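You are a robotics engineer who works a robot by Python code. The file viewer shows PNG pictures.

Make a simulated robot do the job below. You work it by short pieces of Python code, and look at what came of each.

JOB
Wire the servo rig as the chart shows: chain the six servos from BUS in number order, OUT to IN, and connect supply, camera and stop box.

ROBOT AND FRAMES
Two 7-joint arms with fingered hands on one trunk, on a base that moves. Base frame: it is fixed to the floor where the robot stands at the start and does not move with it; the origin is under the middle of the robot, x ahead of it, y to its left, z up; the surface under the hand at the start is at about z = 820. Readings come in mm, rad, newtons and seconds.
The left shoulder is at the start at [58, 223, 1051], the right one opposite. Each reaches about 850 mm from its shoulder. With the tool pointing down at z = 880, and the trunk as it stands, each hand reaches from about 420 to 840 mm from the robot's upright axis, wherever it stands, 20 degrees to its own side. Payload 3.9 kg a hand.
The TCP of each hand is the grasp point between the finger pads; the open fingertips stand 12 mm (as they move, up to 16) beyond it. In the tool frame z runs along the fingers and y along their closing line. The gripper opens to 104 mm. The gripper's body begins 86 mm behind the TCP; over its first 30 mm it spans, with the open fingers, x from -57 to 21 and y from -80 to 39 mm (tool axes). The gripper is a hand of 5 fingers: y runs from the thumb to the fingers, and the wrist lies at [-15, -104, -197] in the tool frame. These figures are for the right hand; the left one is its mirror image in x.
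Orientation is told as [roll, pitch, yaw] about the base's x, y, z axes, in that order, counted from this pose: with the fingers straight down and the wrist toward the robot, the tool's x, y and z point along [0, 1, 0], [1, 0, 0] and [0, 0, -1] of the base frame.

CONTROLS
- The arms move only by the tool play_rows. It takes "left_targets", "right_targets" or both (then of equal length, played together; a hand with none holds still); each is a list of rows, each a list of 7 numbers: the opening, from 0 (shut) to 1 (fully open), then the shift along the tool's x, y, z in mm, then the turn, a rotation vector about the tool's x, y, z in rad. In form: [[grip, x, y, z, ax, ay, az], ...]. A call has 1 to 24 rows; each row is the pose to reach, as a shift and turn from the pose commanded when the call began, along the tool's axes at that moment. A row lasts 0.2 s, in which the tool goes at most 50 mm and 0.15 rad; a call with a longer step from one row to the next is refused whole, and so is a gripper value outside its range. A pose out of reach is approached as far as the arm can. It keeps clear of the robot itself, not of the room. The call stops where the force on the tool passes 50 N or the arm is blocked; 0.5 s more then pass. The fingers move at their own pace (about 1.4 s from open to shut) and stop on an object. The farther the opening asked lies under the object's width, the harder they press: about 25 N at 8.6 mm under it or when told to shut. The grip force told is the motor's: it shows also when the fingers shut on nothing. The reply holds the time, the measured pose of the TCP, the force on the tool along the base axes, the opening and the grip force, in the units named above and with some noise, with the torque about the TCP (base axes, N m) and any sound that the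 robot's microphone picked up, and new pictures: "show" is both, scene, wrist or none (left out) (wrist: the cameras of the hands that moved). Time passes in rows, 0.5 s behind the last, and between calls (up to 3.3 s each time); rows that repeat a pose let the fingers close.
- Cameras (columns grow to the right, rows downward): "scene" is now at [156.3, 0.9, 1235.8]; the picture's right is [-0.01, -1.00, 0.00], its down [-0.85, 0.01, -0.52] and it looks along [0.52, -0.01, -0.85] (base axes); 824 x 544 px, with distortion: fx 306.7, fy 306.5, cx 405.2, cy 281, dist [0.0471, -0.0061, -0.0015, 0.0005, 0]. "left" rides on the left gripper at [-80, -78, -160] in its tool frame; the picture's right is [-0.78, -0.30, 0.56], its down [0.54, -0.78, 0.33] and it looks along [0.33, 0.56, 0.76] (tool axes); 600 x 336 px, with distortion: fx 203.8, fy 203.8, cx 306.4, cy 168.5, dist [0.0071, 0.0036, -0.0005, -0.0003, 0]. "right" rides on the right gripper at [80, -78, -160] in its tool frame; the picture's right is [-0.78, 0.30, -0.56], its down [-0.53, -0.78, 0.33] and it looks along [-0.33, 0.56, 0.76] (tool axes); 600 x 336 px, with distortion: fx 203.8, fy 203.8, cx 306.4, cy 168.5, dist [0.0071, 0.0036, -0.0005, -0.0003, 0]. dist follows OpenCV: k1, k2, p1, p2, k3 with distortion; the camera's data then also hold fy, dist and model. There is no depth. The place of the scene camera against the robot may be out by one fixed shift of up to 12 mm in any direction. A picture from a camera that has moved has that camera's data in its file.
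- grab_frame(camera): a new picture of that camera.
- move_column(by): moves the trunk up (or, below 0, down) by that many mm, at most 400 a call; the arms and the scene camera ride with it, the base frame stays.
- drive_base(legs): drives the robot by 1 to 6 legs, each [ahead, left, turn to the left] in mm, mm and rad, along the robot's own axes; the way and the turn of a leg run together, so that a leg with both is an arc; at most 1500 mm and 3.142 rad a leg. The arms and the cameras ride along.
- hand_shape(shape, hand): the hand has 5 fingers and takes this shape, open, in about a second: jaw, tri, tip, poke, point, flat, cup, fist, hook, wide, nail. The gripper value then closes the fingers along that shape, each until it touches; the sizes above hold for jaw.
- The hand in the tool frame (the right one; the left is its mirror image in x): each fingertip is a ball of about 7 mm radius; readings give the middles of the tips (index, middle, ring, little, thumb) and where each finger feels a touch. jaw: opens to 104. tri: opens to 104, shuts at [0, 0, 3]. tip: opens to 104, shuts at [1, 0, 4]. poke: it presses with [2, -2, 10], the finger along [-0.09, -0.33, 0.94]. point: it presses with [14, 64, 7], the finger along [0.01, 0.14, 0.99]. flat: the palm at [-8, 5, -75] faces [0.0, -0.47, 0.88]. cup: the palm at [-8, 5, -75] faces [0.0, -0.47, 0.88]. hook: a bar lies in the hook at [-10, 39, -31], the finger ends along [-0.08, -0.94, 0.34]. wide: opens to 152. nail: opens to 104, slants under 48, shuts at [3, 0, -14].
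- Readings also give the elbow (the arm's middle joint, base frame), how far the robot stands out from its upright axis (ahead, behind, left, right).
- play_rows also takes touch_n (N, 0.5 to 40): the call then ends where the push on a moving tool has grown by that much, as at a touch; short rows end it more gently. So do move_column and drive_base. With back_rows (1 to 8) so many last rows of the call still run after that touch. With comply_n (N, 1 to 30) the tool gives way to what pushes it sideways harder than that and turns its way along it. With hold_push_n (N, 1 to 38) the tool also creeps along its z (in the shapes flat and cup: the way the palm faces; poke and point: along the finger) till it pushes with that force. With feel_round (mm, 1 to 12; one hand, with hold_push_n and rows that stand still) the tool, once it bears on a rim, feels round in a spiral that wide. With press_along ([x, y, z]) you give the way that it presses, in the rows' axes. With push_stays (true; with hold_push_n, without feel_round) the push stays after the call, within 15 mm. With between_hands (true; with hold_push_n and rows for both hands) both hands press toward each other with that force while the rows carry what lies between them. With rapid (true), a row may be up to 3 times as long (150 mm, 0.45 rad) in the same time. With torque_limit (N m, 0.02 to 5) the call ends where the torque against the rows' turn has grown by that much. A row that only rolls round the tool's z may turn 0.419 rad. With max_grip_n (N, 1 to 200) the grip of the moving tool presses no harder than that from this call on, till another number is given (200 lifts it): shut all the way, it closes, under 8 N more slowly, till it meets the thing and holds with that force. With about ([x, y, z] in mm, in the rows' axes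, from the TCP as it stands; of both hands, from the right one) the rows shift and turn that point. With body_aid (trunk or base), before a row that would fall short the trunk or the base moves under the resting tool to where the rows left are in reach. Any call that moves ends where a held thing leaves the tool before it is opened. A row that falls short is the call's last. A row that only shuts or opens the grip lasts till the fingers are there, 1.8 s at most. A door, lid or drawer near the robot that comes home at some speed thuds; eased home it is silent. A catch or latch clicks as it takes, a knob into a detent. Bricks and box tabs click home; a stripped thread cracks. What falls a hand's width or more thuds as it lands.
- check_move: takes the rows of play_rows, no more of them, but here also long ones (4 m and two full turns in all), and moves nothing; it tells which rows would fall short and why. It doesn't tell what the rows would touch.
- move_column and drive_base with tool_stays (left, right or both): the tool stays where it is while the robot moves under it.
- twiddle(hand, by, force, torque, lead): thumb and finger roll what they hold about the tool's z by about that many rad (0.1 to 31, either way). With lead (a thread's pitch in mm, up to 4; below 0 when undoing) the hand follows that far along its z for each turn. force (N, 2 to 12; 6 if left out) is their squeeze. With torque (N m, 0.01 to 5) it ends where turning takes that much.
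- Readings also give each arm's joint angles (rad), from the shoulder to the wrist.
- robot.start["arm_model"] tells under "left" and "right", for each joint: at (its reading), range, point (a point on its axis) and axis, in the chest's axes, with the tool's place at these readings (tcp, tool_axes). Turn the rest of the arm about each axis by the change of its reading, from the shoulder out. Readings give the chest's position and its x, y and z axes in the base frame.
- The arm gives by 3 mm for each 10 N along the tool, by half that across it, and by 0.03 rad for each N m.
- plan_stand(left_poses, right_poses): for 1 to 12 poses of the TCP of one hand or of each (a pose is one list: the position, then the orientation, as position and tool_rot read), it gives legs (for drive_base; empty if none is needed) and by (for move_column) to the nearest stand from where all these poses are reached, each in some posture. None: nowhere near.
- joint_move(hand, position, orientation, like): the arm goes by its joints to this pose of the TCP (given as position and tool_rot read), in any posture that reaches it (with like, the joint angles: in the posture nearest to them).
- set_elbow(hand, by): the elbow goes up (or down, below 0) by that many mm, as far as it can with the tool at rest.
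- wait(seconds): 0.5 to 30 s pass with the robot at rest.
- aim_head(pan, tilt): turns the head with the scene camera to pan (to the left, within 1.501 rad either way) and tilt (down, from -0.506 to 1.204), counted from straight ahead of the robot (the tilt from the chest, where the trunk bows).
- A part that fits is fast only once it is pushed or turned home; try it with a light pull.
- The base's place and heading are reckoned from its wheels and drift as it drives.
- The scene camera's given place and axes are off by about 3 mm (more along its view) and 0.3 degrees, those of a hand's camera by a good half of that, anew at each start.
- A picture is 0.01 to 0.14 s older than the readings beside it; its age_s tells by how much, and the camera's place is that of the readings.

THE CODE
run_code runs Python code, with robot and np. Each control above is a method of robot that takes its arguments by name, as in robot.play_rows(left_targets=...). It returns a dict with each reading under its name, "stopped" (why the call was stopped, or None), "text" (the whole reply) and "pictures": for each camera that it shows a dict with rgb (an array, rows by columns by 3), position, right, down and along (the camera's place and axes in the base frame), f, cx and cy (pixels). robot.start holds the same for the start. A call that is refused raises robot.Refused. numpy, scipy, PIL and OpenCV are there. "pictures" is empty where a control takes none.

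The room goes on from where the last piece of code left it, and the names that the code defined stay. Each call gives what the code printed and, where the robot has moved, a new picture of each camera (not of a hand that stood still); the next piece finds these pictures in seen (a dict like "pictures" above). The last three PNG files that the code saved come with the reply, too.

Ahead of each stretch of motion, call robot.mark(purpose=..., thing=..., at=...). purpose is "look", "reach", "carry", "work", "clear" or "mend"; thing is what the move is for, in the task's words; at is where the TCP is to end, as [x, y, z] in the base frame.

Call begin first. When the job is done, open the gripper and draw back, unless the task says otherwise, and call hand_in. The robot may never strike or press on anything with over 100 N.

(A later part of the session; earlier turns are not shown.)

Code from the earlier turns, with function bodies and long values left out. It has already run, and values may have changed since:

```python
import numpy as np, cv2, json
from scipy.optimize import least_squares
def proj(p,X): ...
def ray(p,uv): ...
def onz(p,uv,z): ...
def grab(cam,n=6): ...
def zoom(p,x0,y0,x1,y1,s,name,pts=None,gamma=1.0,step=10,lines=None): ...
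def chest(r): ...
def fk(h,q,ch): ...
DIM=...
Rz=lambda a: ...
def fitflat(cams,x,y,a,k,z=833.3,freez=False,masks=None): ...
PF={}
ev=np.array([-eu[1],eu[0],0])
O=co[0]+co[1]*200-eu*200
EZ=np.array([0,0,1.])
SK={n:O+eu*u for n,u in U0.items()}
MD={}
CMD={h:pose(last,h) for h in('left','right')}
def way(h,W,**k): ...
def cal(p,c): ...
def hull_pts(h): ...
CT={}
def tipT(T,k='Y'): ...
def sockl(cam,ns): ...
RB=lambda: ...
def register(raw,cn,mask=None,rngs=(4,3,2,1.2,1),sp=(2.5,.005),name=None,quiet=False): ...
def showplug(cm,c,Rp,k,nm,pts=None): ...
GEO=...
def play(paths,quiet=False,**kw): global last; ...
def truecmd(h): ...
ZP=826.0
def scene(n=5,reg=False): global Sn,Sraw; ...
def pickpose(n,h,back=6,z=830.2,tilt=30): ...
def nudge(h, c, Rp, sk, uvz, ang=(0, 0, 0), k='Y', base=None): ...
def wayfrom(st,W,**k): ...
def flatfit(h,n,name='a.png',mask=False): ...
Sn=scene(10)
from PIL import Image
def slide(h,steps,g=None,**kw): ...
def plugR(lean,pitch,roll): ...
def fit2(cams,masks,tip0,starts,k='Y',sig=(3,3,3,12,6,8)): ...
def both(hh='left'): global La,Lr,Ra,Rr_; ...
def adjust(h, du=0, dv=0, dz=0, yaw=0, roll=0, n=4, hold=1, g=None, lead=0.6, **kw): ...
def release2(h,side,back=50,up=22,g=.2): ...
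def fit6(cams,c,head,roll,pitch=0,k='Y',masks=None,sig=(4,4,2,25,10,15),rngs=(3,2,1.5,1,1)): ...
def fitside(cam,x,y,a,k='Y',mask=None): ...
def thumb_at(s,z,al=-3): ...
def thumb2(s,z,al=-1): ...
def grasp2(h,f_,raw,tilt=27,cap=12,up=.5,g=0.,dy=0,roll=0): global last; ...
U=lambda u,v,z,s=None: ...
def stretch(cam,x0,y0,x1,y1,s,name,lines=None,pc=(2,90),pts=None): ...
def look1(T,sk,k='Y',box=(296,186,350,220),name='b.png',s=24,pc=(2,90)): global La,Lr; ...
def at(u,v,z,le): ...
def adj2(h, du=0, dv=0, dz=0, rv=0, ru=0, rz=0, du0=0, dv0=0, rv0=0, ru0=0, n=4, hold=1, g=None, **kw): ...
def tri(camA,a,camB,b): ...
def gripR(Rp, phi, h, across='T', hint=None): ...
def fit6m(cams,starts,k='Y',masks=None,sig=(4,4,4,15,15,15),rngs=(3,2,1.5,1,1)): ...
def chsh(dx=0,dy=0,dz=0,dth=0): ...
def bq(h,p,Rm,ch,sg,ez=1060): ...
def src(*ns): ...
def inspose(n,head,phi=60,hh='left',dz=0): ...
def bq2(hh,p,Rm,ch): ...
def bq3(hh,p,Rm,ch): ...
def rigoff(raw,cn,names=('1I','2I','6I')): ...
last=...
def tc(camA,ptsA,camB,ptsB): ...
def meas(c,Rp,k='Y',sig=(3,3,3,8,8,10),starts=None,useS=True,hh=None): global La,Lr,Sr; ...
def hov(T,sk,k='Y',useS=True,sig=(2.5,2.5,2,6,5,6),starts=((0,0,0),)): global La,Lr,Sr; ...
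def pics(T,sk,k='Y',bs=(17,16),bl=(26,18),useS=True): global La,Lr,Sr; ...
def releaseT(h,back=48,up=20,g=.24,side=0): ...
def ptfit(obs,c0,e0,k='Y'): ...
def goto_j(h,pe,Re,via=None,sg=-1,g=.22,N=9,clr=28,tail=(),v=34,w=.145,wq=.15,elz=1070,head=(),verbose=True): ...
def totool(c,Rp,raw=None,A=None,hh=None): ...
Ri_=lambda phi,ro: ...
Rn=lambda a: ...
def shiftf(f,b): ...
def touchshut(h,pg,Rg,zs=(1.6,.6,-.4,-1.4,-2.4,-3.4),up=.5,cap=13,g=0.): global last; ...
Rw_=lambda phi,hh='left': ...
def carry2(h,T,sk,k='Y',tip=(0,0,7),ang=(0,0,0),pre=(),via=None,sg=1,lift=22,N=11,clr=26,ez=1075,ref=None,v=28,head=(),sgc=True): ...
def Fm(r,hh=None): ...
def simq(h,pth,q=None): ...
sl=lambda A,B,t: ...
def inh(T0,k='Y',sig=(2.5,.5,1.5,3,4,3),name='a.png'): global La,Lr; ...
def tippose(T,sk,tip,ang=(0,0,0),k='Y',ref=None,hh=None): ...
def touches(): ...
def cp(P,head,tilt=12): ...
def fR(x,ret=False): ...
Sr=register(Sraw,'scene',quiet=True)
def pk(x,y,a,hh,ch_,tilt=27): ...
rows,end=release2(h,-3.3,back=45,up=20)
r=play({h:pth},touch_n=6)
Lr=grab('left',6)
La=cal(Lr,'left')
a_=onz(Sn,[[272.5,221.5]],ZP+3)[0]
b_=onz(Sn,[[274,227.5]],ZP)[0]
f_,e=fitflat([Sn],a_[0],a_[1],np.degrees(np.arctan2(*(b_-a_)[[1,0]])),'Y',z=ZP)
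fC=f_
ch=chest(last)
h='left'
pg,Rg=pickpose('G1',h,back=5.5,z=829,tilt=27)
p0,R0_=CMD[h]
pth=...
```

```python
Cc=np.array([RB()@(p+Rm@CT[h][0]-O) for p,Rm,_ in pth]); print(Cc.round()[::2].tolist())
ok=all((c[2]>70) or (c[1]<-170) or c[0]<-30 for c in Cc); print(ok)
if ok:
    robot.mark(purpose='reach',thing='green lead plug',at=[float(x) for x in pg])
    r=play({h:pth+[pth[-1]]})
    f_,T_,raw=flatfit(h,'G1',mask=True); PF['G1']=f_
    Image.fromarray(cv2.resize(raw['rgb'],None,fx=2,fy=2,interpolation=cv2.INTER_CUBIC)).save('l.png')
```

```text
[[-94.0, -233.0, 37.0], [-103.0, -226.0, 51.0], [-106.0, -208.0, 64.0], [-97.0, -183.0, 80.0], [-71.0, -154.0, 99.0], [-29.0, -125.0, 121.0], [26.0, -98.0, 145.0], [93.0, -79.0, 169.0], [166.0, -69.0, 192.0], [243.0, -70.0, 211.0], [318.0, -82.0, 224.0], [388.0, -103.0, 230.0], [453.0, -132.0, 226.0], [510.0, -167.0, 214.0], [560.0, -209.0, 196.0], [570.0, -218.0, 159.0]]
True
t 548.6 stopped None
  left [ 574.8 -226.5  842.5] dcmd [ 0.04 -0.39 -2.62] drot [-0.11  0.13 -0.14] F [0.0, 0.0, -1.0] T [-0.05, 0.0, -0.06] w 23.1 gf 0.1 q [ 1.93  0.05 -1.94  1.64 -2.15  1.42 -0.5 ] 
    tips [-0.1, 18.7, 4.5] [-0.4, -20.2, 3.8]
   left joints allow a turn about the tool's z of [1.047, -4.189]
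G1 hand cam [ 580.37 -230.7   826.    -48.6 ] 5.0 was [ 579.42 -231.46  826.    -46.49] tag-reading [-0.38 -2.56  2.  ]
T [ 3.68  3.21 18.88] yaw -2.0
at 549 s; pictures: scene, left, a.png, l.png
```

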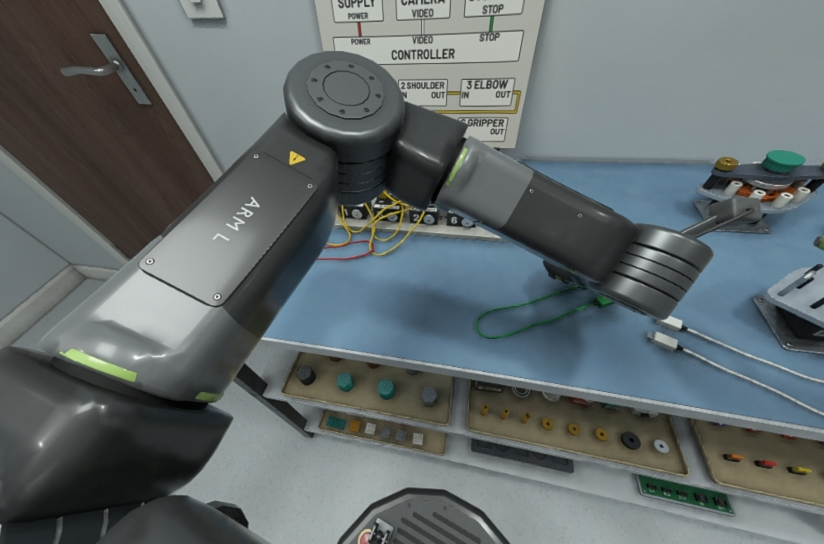

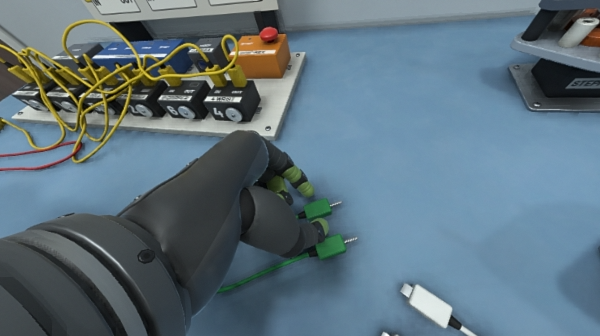

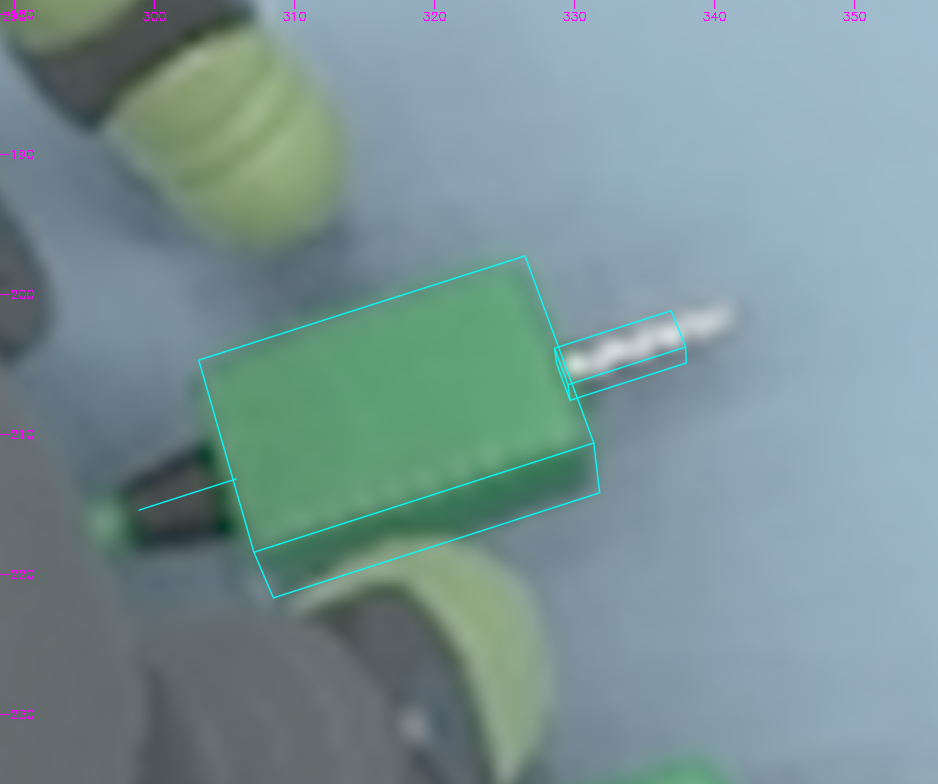

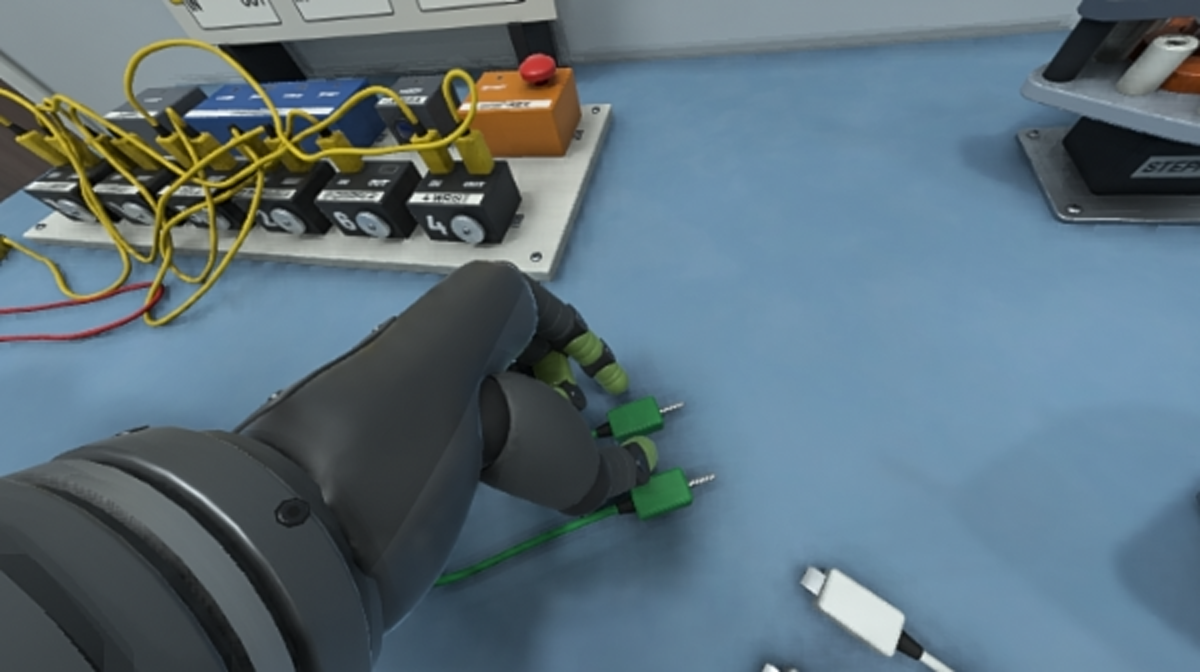

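```python
LG=raw
DIM['G'].update(nl=13.8,nw=3.5,nh=3.5)
f_,T_,raw=flatfit(h,'G1',mask=True,name='b.png'); PF['G1']=f_
grasp2(h,f_,raw,tilt=27,cap=12)
T=inh((np.array([-3.0,1.2,7.9]),Rw_(63)),k='G')
```

```text
G1 hand cam [ 580.31 -230.66  826.    -48.49] 4.6 was [ 580.37 -230.7   826.    -48.6 ] tag-reading [-0.38 -2.56  2.  ]
T [ 3.75  3.19 18.84] yaw -1.9
t 552.6 stopped None
  left [ 575.1 -223.7  834. ] dcmd [-1.    0.14  1.21] drot [ 0.18 -0.15  0.18] F [-0.8, -0.3, -0.1] T [-0.02, -0.01, -0.01] w 13.5 gf 5.4 q [ 1.92  0.06 -1.96  1.65 -2.19  1.39 -0.5 ] 
    tips [-0.9, 13.4, 3.5] [0.0, -12.7, 2.9]
   left_touch [[-0.6, 8.1, 4.4], None, None, None, [-0.4, -8.0, 3.8]]
   left joints allow a turn about the tool's z of [1.047, -4.363]
   a touch in row 5; it went on from row 7 
pinch z by reading 830.8796366457435
in hand: shift [0.25 0.03 1.01] turn(roll,pitch,yaw) [-1.21 -1.15 -2.53] score 48.5 53
[-3.72  1.01  7.02] [-0.9  -0.04  0.44] [-0.03  1.    0.04] phi 64.2
centre z 828.6 rel pinch (axis,W,T) [-5.12  0.04  1.33]
at 553 s; pictures: scene, left, b.png, a.png
```

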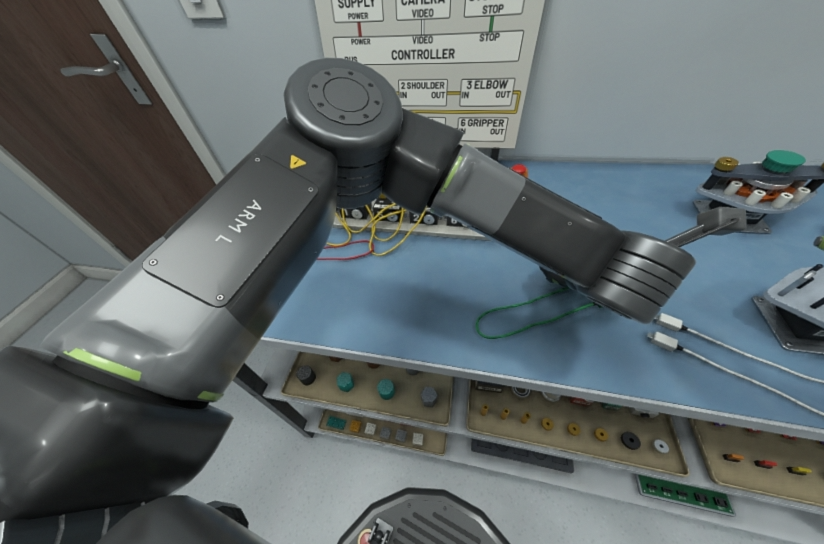

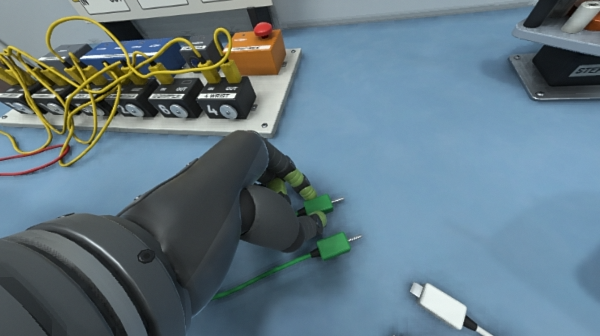

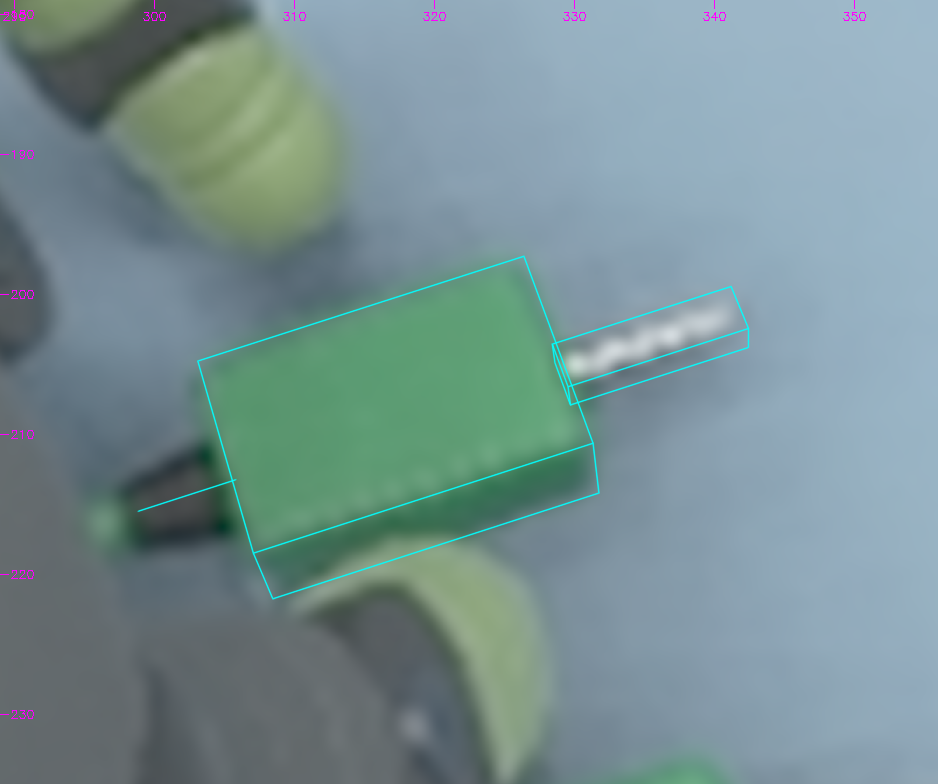

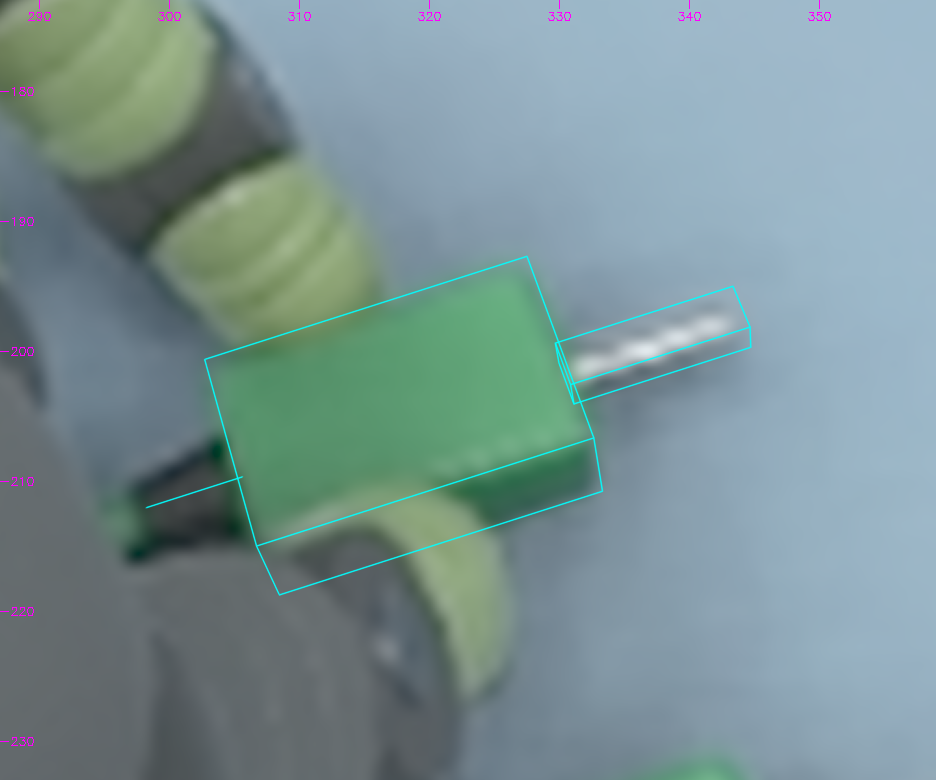

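```python
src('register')
print({k:(np.round(v,1).tolist() if hasattr(v,'__len__') and not isinstance(v,dict) else v) for k,v in GEO.items()} if isinstance(GEO,dict) else GEO)
Lr=grab(h,12); A=register(Lr,h,quiet=False)
u,v=proj(A,SK['stop'])[0].round().astype(int)
stretch(A,u-50,v-22,u+45,v+45,12,'a.png',lines=sockl(A,['stop','cam']),pc=(2,98))
u,v=proj(Sr,SK['stop'])[0].round().astype(int)
stretch(Sr,u-14,v-8,u+14,v+10,36,'b.png',lines=sockl(Sr,['stop']),pc=(2,90))
```

```text
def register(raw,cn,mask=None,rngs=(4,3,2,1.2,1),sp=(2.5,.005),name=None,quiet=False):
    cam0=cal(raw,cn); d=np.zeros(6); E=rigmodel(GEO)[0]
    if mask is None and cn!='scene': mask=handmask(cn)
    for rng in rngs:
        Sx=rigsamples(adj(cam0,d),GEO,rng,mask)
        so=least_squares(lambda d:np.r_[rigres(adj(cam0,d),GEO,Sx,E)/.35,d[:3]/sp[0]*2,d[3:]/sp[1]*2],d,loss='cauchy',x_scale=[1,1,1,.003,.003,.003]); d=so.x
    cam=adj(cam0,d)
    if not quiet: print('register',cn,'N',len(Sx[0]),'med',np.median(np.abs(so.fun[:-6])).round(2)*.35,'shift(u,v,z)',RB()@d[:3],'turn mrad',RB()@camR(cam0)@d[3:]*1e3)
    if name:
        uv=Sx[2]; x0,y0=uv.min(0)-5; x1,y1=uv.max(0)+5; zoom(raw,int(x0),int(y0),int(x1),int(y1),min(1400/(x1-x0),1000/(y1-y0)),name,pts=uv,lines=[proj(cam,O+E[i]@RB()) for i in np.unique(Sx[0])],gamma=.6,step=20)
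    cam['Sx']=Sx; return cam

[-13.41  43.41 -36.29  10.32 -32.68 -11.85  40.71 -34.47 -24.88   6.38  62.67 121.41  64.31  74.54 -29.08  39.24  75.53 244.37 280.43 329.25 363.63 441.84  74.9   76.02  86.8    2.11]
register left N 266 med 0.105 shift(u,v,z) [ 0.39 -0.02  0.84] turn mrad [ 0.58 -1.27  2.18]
at 553 s; pictures: a.png, b.png
```

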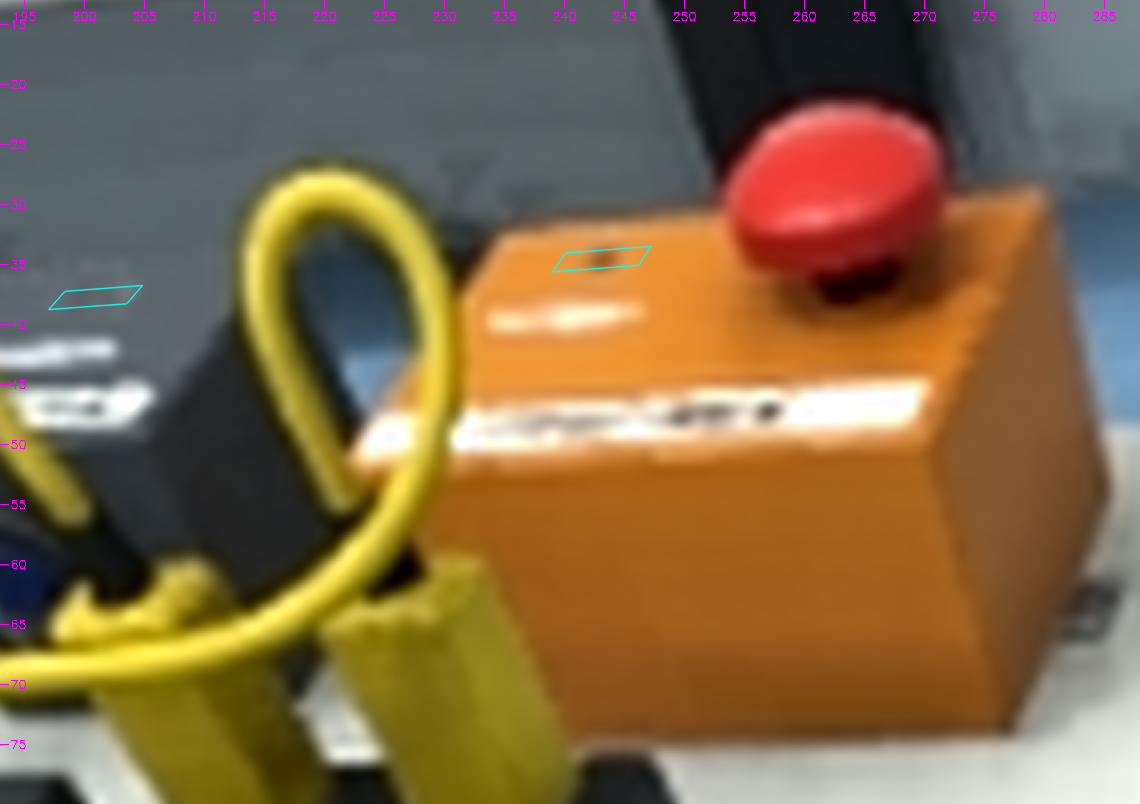

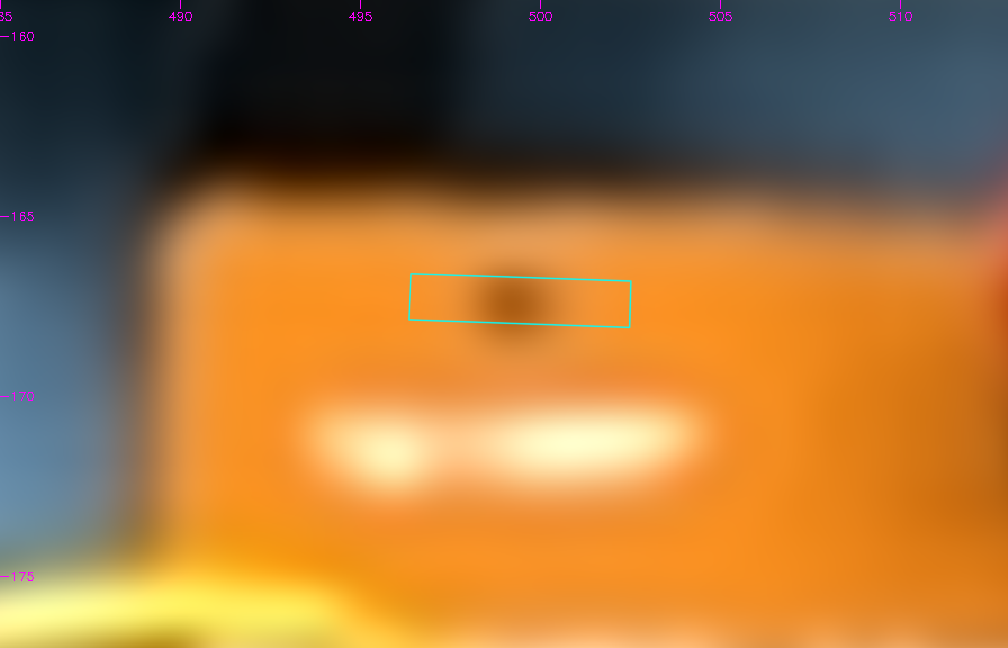

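```python
def tri2(cA,a,cB,b):
    so=least_squares(lambda X:np.r_[proj(cA,X)[0]-a,proj(cB,X)[0]-b],[750,0,880.]); return np.r_[RB()@(so.x-O),np.abs(so.fun).max()].round(1)
print('button',tri2(A,(262.5,28),Sr,(520.3,166.3)),'4O loop',tri2(A,(220.5,28.5),Sr,(523.7,173.3)))
AG=register(LG,h,quiet=True)
zoom(A,0,0,300,190,4,'a.png',gamma=.8,step=20)
zoom(Sr,290,140,540,265,5,'b.png',gamma=.8,step=20)
```

```text
button [423.1 100.4  17.4   0.4] 4O loop [417.9   6.   58.5   0. ]
at 553 s; pictures: a.png, b.png
```

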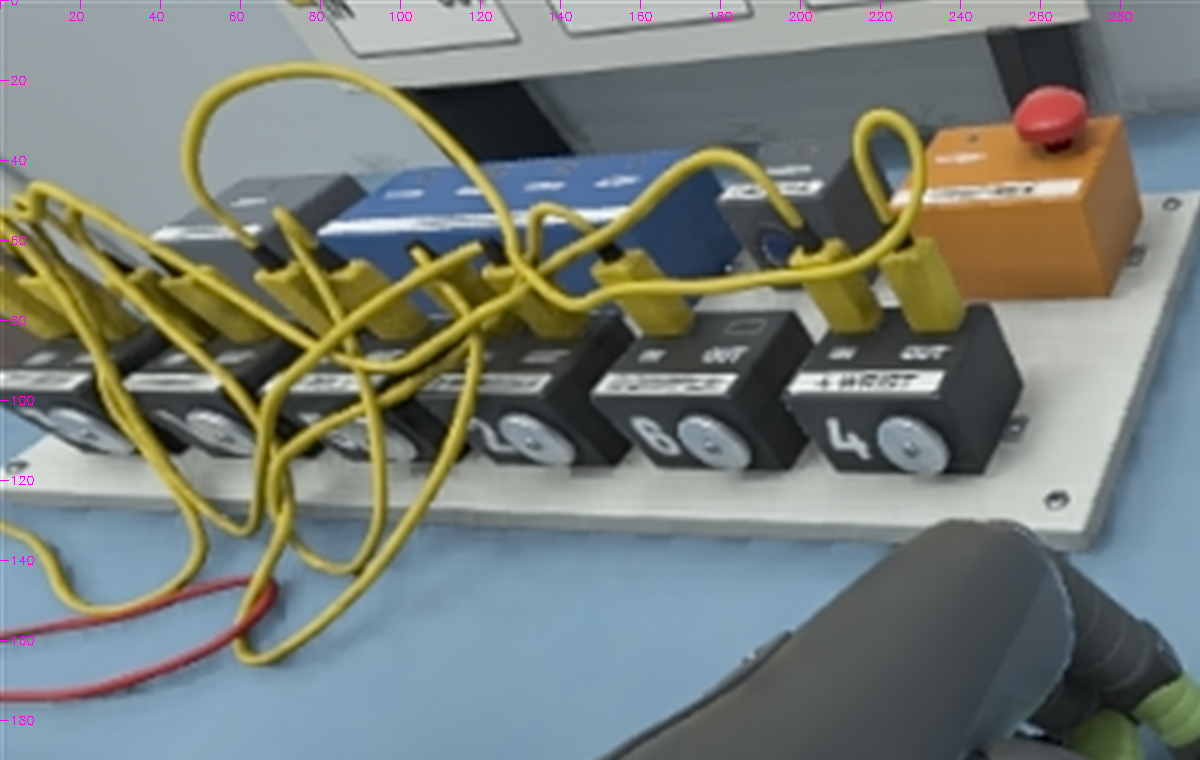

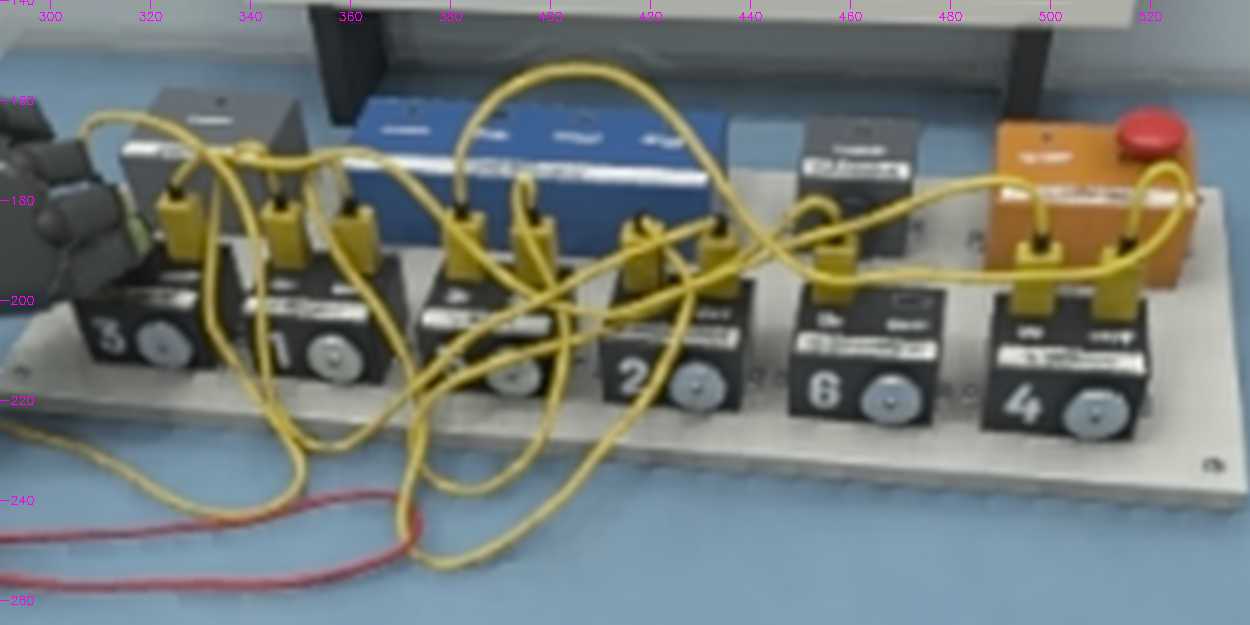

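```python
sc_=lambda L:[(290+x/5,140+y/5) for x,y in L]; lf_=lambda L:[(x/4,y/4) for x,y in L]
Fs=sc_([(461,200),(462,160),(480,110),(520,78),(575,66),(630,80),(670,115),(710,170),(750,220),(790,262),(830,278),(900,275),(980,276),(1060,275),(1110,268),(1150,245),(1180,210),(1184,180),(1168,165),(1145,180),(1131,215)])
Fl=lf_([(255,245),(210,205),(190,165),(200,110),(245,78),(310,68),(370,85),(420,120),(470,175),(505,225),(520,265),(545,290),(580,303),(620,292),(700,287),(780,277),(840,268),(890,240),(915,200),(917,150),(900,120),(875,117),(862,150),(880,205)])
Es=sc_([(1041,225),(1035,192),(1005,181),(960,190),(900,215),(830,237),(780,250),(720,278),(660,300),(610,315),(570,310),(520,280),(460,222),(400,172),(360,153),(310,162),(250,160),(210,158),(180,185)])
El=lf_([(800,222),(775,190),(745,163),(715,155),(680,175),(640,215),(590,245),(540,275),(480,310),(420,355),(380,365),(330,352),(250,310),(170,255),(90,210),(40,187)])
def tc2(cA,pa,cB,pb):
    B=np.array(pb,float); t=np.linspace(0,len(B)-1,400); Bd=np.c_[np.interp(t,range(len(B)),B[:,0]),np.interp(t,range(len(B)),B[:,1])]; out=[]
    for a in pa:
        d=np.ravel(ray(cA,a)); d=d/np.linalg.norm(d); X=cA['position']+np.arange(400,800,.5)[:,None]*d; Y=(X-O)@RB().T; m=(Y[:,1]>-70)&(Y[:,1]<70)&(Y[:,2]>0); X=X[m];Y=Y[m]
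        D=np.linalg.norm(proj(cB,X)[:,None]-Bd[None],axis=2).min(1); i=D.argmin(); out.append(np.r_[Y[i],D[i]])
    return np.array(out)
CF=tc2(Sr,Fs,A,Fl); CE=tc2(Sr,Es[:15],A,El); print(CF.round().astype(int).tolist()); print(CE.round().astype(int).tolist())
```

```text
[[154, 1, 35, 0], [156, 2, 51, 0], [162, 14, 65, 0], [176, 27, 72, 0], [195, 41, 70, 0], [220, 25, 74, 0], [242, -16, 84, 0], [252, 16, 44, 0], [270, -2, 34, 0], [285, 8, 9, 0], [303, -22, 25, 0], [329, -25, 30, 0], [358, -22, 29, 0], [386, -21, 31, 0], [403, -17, 31, 0], [416, -8, 35, 0], [422, -16, 55, 0], [424, 4, 54, 0], [419, 13, 55, 1], [411, 5, 54, 0], [409, 1, 42, 0]]
[[378, 0, 37, 0], [373, -1, 51, 0], [363, 4, 51, 0], [348, 32, 29, 0], [326, -3, 40, 0], [301, -9, 34, 0], [283, -11, 28, 0], [262, -25, 24, 0], [239, -30, 16, 0], [221, -39, 14, 0], [202, -28, 7, 0], [184, -31, 21, 0], [160, -24, 41, 0], [137, -18, 58, 0], [121, -13, 62, 0]]
at 553 s; pictures: none, as the robot has not moved
```

```python
sk=SK['stop']; kk='G'
T=(np.array([-3.5,1.25,7.6]),Rw_(64))
CORD=np.r_[CF[:,:3],CE[:,:3]]
def cordclr(h,pth,T=None,k='Y'):
    Hh,rr=hull_pts(h); s_=1 if h=='right' else -1
    Hh=np.r_[Hh,[[12*s_,20,-110],[12*s_,-20,-110],[10*s_,-35,-90],[0,0,0]]]; rr=np.r_[rr,14,14,16,12]
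    if T is not None: Hh=np.r_[Hh,[tipT(T,k)]]; rr=np.r_[rr,4]
    Cd=np.concatenate([np.linspace(a,b,5) for C_ in (CF,CE) for a,b in zip(C_[:-1,:3],C_[1:,:3])])
    D=np.array([np.linalg.norm((((p+Hh@Rm.T)-O)@RB().T)[:,None]-Cd[None],axis=2).min(1)-rr for p,Rm,_ in pth]); print('cord clear',D.min(0).round(),'at end',D[-1].round())
pth=carry2(h,T,sk,k='G',tip=(0,0,8),pre=[(0,-50,72),(0,-8,36)],via=[np.array([610,-190,915.]),np.array([665,-110,975.])],sg=1,lift=30,ez=1075)
o_=simq(h,pth); cordclr(h,pth,T,'G'); cordclr(h,[(*tippose(T,sk,(0,0,-14),k='G'),0)])
```

```text
cost 3.0
[ 1.97  0.08 -1.92  1.66 -2.14  1.4  -0.54] [ 576. -224.  863.] 106 1130 nose head  -48 elev   -1 | z head  -48 tilt   27 | y head   41 elev   0
[ 1.93  0.25 -1.84  1.72 -2.11  1.25 -0.01] [ 595. -211.  885.] 106 1118 nose head  -20 elev   14 | z head  -54 tilt   51 | y head   61 elev -27
[ 1.89  0.4  -1.76  1.77 -2.09  1.08  0.52] [ 614. -189.  914.] 105 1105 nose head   10 elev   11 | z head  -44 tilt   71 | y head   80 elev -59
[ 1.86  0.52 -1.69  1.78 -2.1   0.91  1.06] [ 641. -154.  945.] 101 1096 nose head   35 elev   -7 | z head  -27 tilt   83 | y head -170 elev -81
[ 1.84  0.6  -1.64  1.74 -2.15  0.77  1.61] [ 673. -113.  969.] 102 1088 nose head   50 elev  -33 | z head   -8 tilt   84 | y head -106 elev -54
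[ 1.8   0.64 -1.6   1.66 -2.23  0.66  2.17] [705. -71. 977.] 106 1080 nose head   62 elev  -61 | z head    6 tilt   76 | y head  -90 elev -26
[ 1.77  0.67 -1.57  1.54 -2.34  0.56  2.73] [739. -30. 978.] 106 1071 nose head   13 elev  -87 | z head   13 tilt   63 | y head  -76 elev   0
min clear [29. 73. 45. 16. 13. 21. 49. 15. 32. 21. 81. 51.]
tip [[178, -245, -31], [175, -236, -6], [168, -224, 6], [159, -212, 19], [148, -199, 30], [135, -187, 41], [120, -174, 51], [104, -160, 59], [87, -146, 67], [71, -132, 74], [55, -118, 78], [40, -104, 78], [27, -90, 76], [15, -75, 74], [5, -60, 72], [0, -50, 72], [0, -33, 57], [0, -15, 42], [0, -4, 22], [0, 0, 8]]
39 rows: every row is in reach
camdist min 94.0 err 0.001 q end [ 1.28  0.46 -0.9   1.28 -2.33  0.66  2.09] clear [29. 73. 45. 16. 13. 21. 49. 15. 32. 21. 81. 51.]
cord clear [28. 33. 39. 98. 85. 69. 82. 31. 15. 28. 84. 47. 19. 20. 18. 41. 25.] at end [ 28.  33.  39. 102.  98.  86.  82.  31.  15.  28.  84.  47.  19.  20.  18.  71.  83.]
cord clear [24. 19. 17. 93. 92. 82. 65. 34.  2. 10. 64. 29. -1. -2.  1. 69.] at end [24. 19. 17. 93. 92. 82. 65. 34.  2. 10. 64. 29. -1. -2.  1. 69.]
at 553 s; pictures: scene
```

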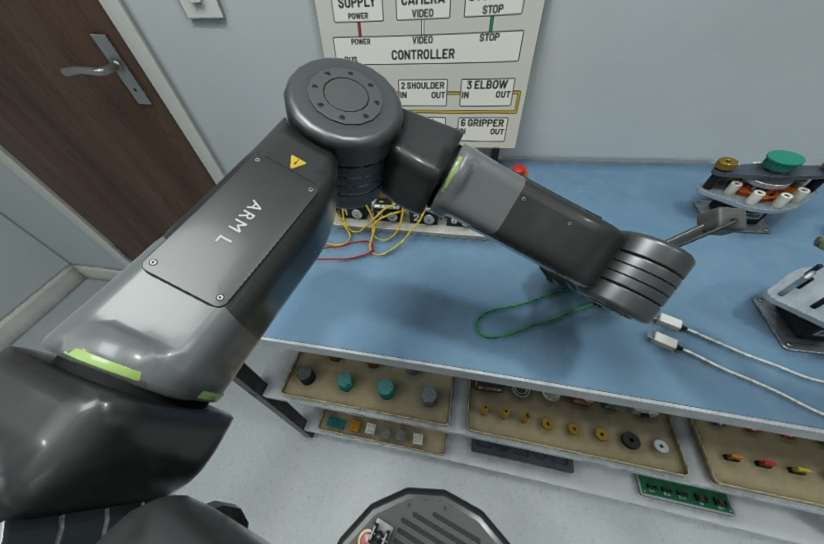

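```python
ch=chest(last); print('elbow',np.array([fk(h,q[:7],ch)[2][3] for q in o_[::6]]).round().tolist(),fk(h,o_[-1,:7],ch)[2][3])
robot.mark(purpose='carry',thing='green lead plug to the stop box',at=[float(x) for x in tippose(T,sk,(0,0,-13),k='G')[0]])
r=play({h:pth[:-3]})
print(last['left_touch'],last['left_elbow'] if 'left_elbow' in last else [k for k in last if 'elbow' in k])
T2=inh(T,k='G',name='c.png')
c,Rp=pics(T2,sk,k='G',bs=(22,24),bl=(34,24))
```

```text
elbow [[392.0, 65.0, 1121.0], [388.0, 130.0, 1096.0], [375.0, 182.0, 1057.0], [358.0, 213.0, 1023.0], [346.0, 223.0, 989.0], [341.0, 214.0, 956.0], [346.0, 196.0, 945.0]] [344.92 193.8  939.93]
t 561.1 stopped None
  left [779.7 -20.9 940.4] dcmd [-0.52 -0.73  1.27] drot [ 0.11 -0.44  0.07] F [1.0, 0.5, 0.1] T [0.04, -0.01, 0.0] w 13.6 gf 5.8 q [ 1.27  0.45 -0.82  1.34 -2.37  0.75  2.09] 
    tips [-0.9, 13.4, 3.5] [-0.7, -13.1, 2.8]
   left_touch [[-0.8, 7.2, 3.8], None, None, None, [-0.1, -8.4, 3.4]]
   left joints allow a turn about the tool's z of [4.538, -0.524]
[[-0.8, 7.2, 3.8], None, None, None, [-0.1, -8.4, 3.4]] [344.0, 193.7, 938.6]
in hand: shift [-0.5  -0.16  0.91] turn(roll,pitch,yaw) [ 1.98  2.87 -5.28] score 54.0 57
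[-3.31  0.64  6.78] [-0.87 -0.09  0.48] [-0.1   1.    0.01] phi 61.0
centre z 935.1 rel pinch (axis,W,T) [-4.74  0.27  1.03]
tip rel socket (u,v,z) [-1.43 -5.03 36.09] axis [-0.09  0.06 -0.99] width dir [ 0.99 -0.03 -0.1 ]
angles [ 5.34  3.31 -1.67]
at 561 s; pictures: scene, left, c.png, a.png, b.png
```

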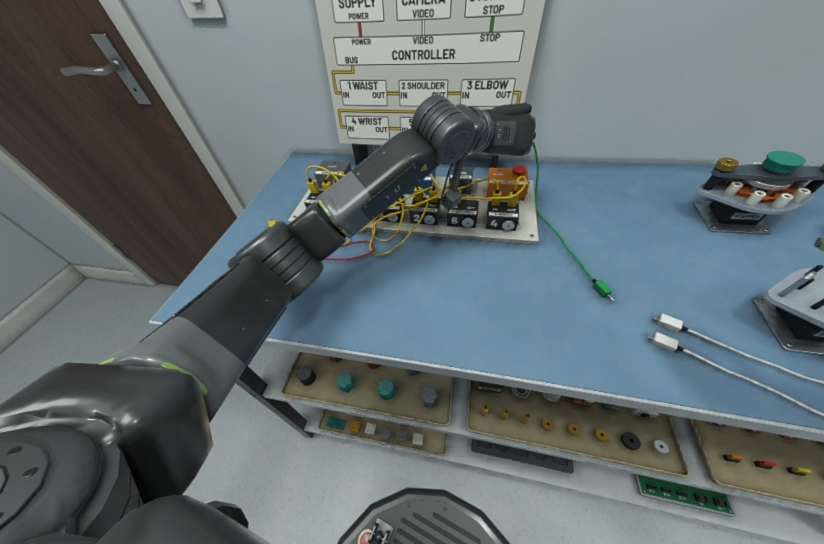

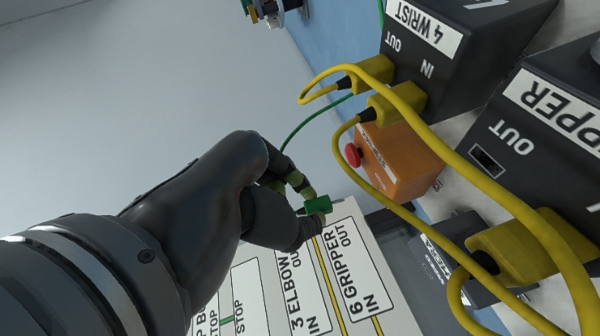

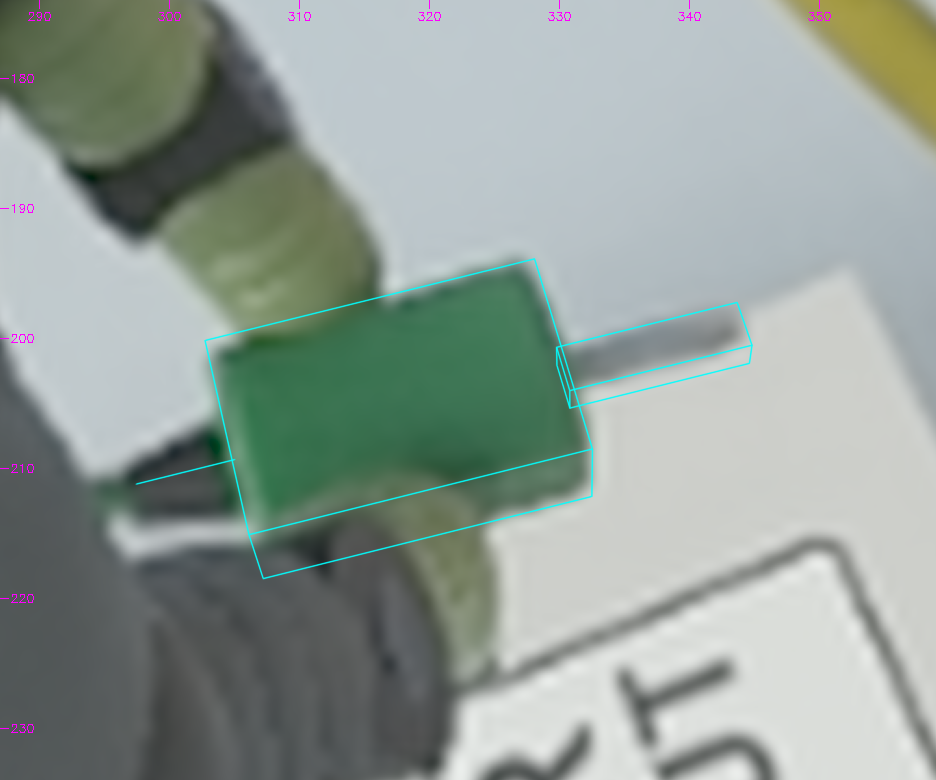

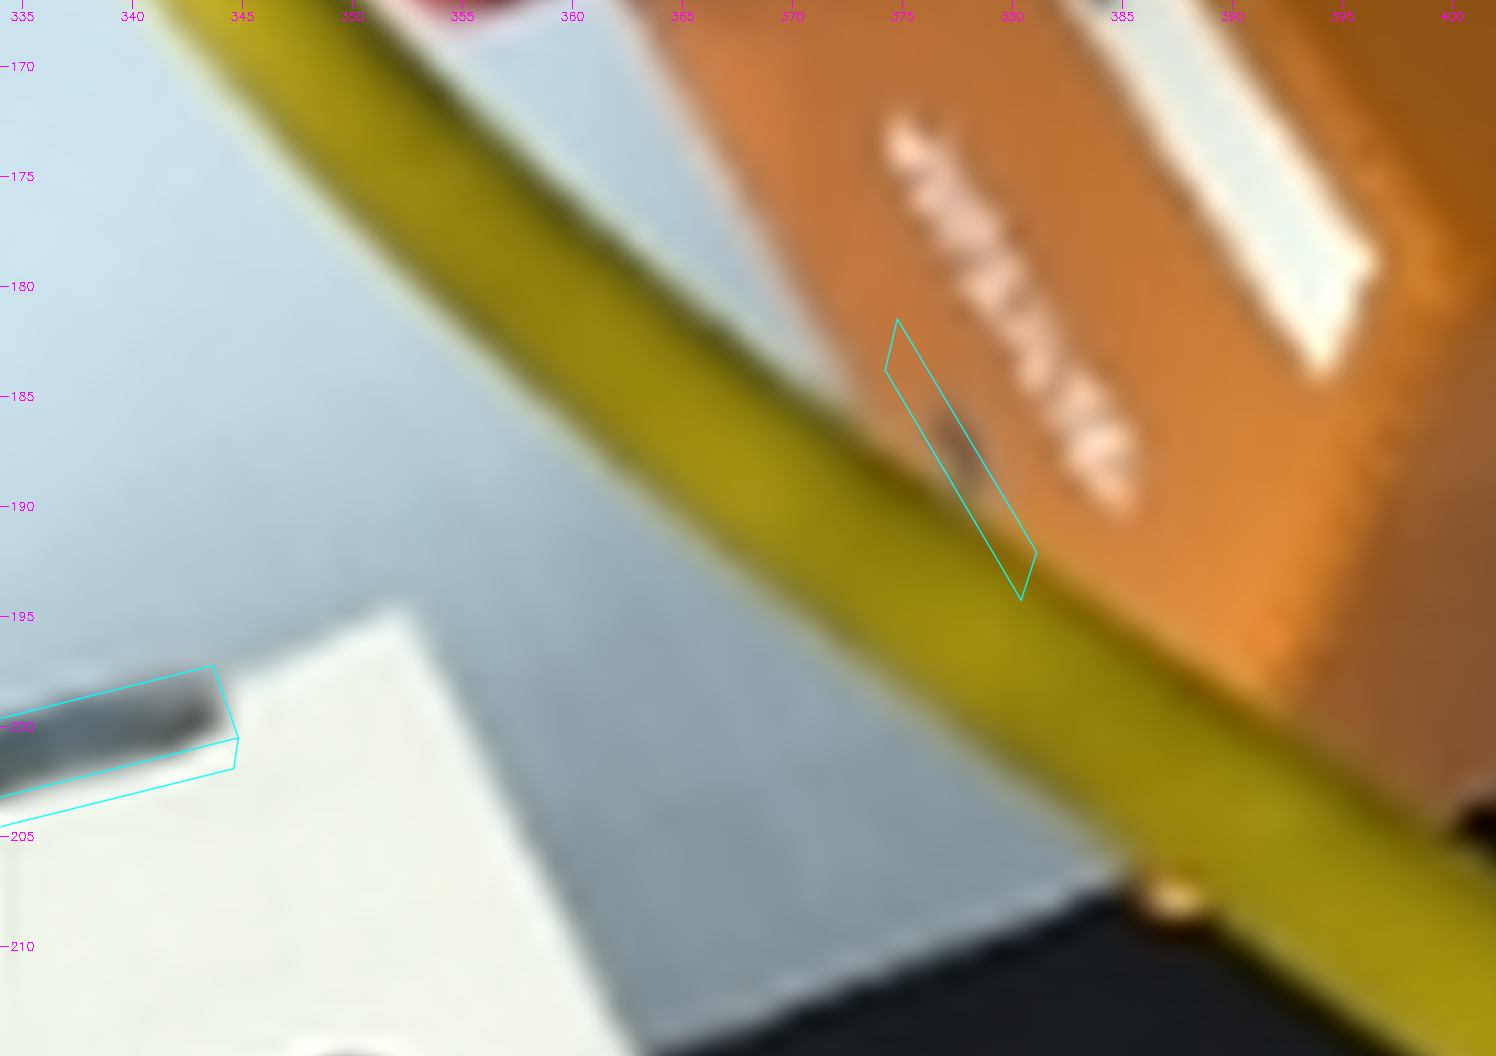

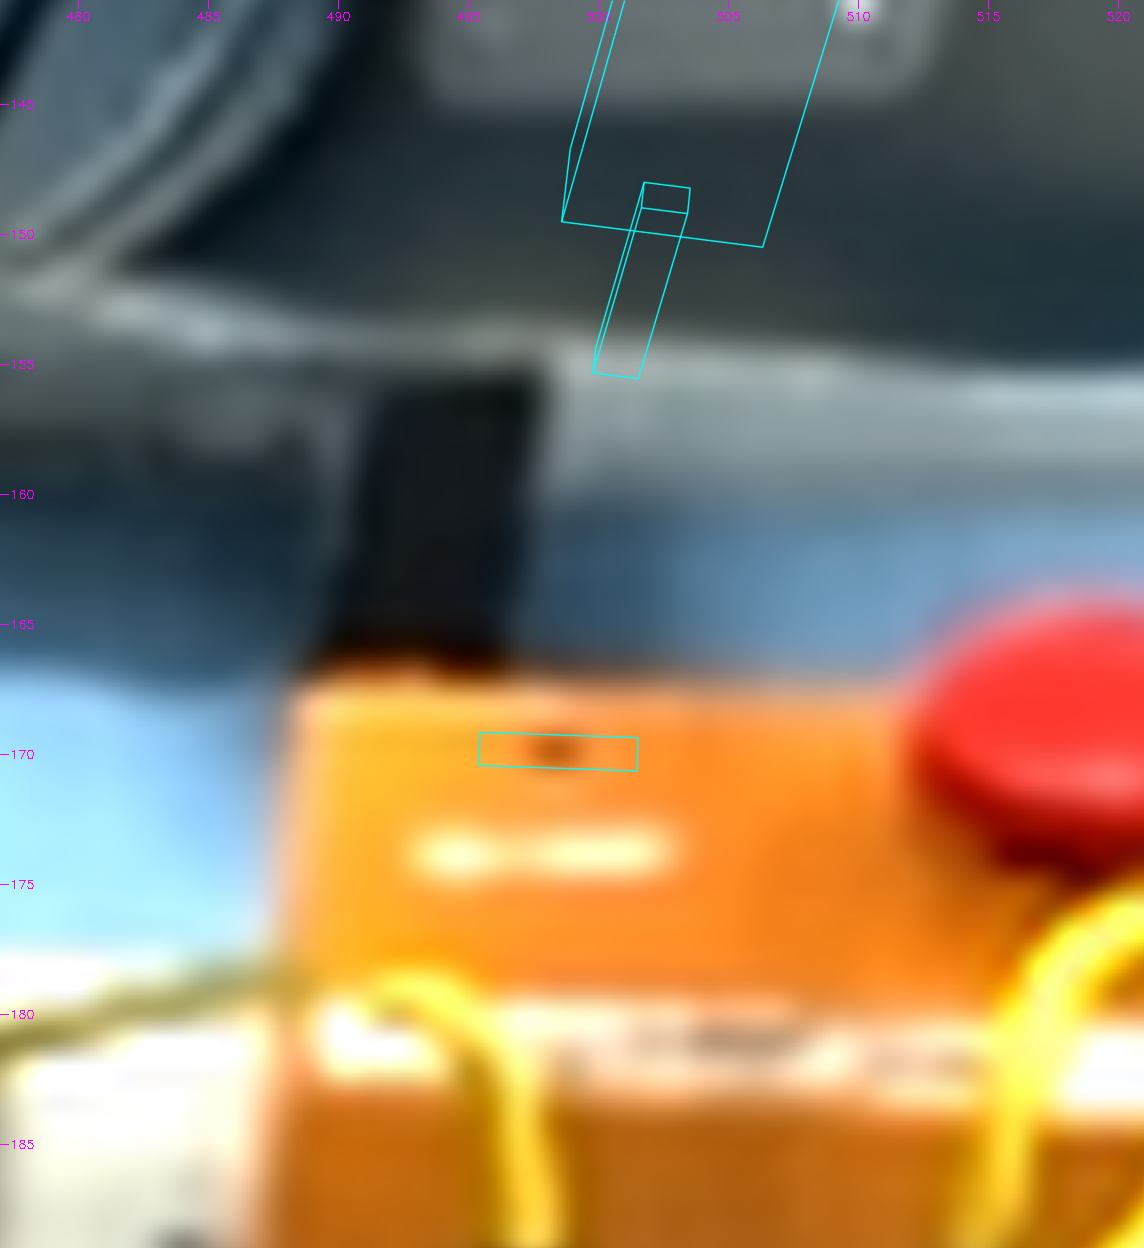

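```python
T=T2
CMD[h]=(truecmd(h),CMD[h][1])
a1=nudge(h,c,Rp,sk,(0.1,0,7),(-5,-2.7,1),k='G'); a2=nudge(h,c,Rp,sk,(0.1,0,-17),(-8,-2.7,1),k='G')
pth=way(h,[a1],v=10,w=.08); o_=simq(h,pth+wayfrom(pth[-1],[a2],v=3))
ch=chest(last); print(np.array([fk(h,q[:7],ch)[2][3] for q in o_]).round().tolist()); print(MD[h]['lo'],MD[h]['hi'])
cordclr(h,[(*a2,0)]); print('cam',RB()@(a2[0]+a2[1]@CT[h][0]-O))
print('bench edge',onz(Sn,[[330,362],[470,377],[165,323]],821))
Rr=grab('right',4); Image.fromarray(cv2.resize(Rr['rgb'],None,fx=2,fy=2,interpolation=cv2.INTER_CUBIC)).save('r.png'); print(Rr['position'])
```

```text
camdist min 104.0 err 0.0 q end [ 1.16  0.44 -0.78  1.28 -2.31  0.58  2.08] clear [13. 43. 15. 39. 33. 20. 65. -3. 13. -6. 77. 35.]
[[346.0, 192.0, 938.0], [345.0, 191.0, 933.0], [343.0, 190.0, 929.0], [342.0, 189.0, 926.0], [341.0, 189.0, 925.0], [341.0, 189.0, 924.0], [340.0, 189.0, 922.0], [339.0, 189.0, 920.0], [338.0, 189.0, 918.0], [337.0, 189.0, 916.0], [336.0, 189.0, 915.0], [335.0, 189.0, 913.0], [334.0, 189.0, 911.0], [333.0, 189.0, 909.0], [332.0, 189.0, 909.0]]
[-1.15 -0.4  -2.57  0.03 -2.86 -2.01 -3.  ] [2.97 2.57 2.57 2.51 2.86 2.01 3.  ]
cord clear [27.  6. 11. 96. 94. 84. 70. 33.  7.  5. 61. 25.  6. -3.  0. 67.] at end [27.  6. 11. 96. 94. 84. 70. 33.  7.  5. 61. 25.  6. -3.  0. 67.]
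cam [307.42 -77.31  17.2 ]
bench edge [[ 286.73   94.06  821.  ]
 [ 348.43 -104.04  821.  ]
 [ 234.99  395.95  821.  ]]
[ 405.6 -533.4 1048.2]
at 561 s; pictures: scene, r.png
```

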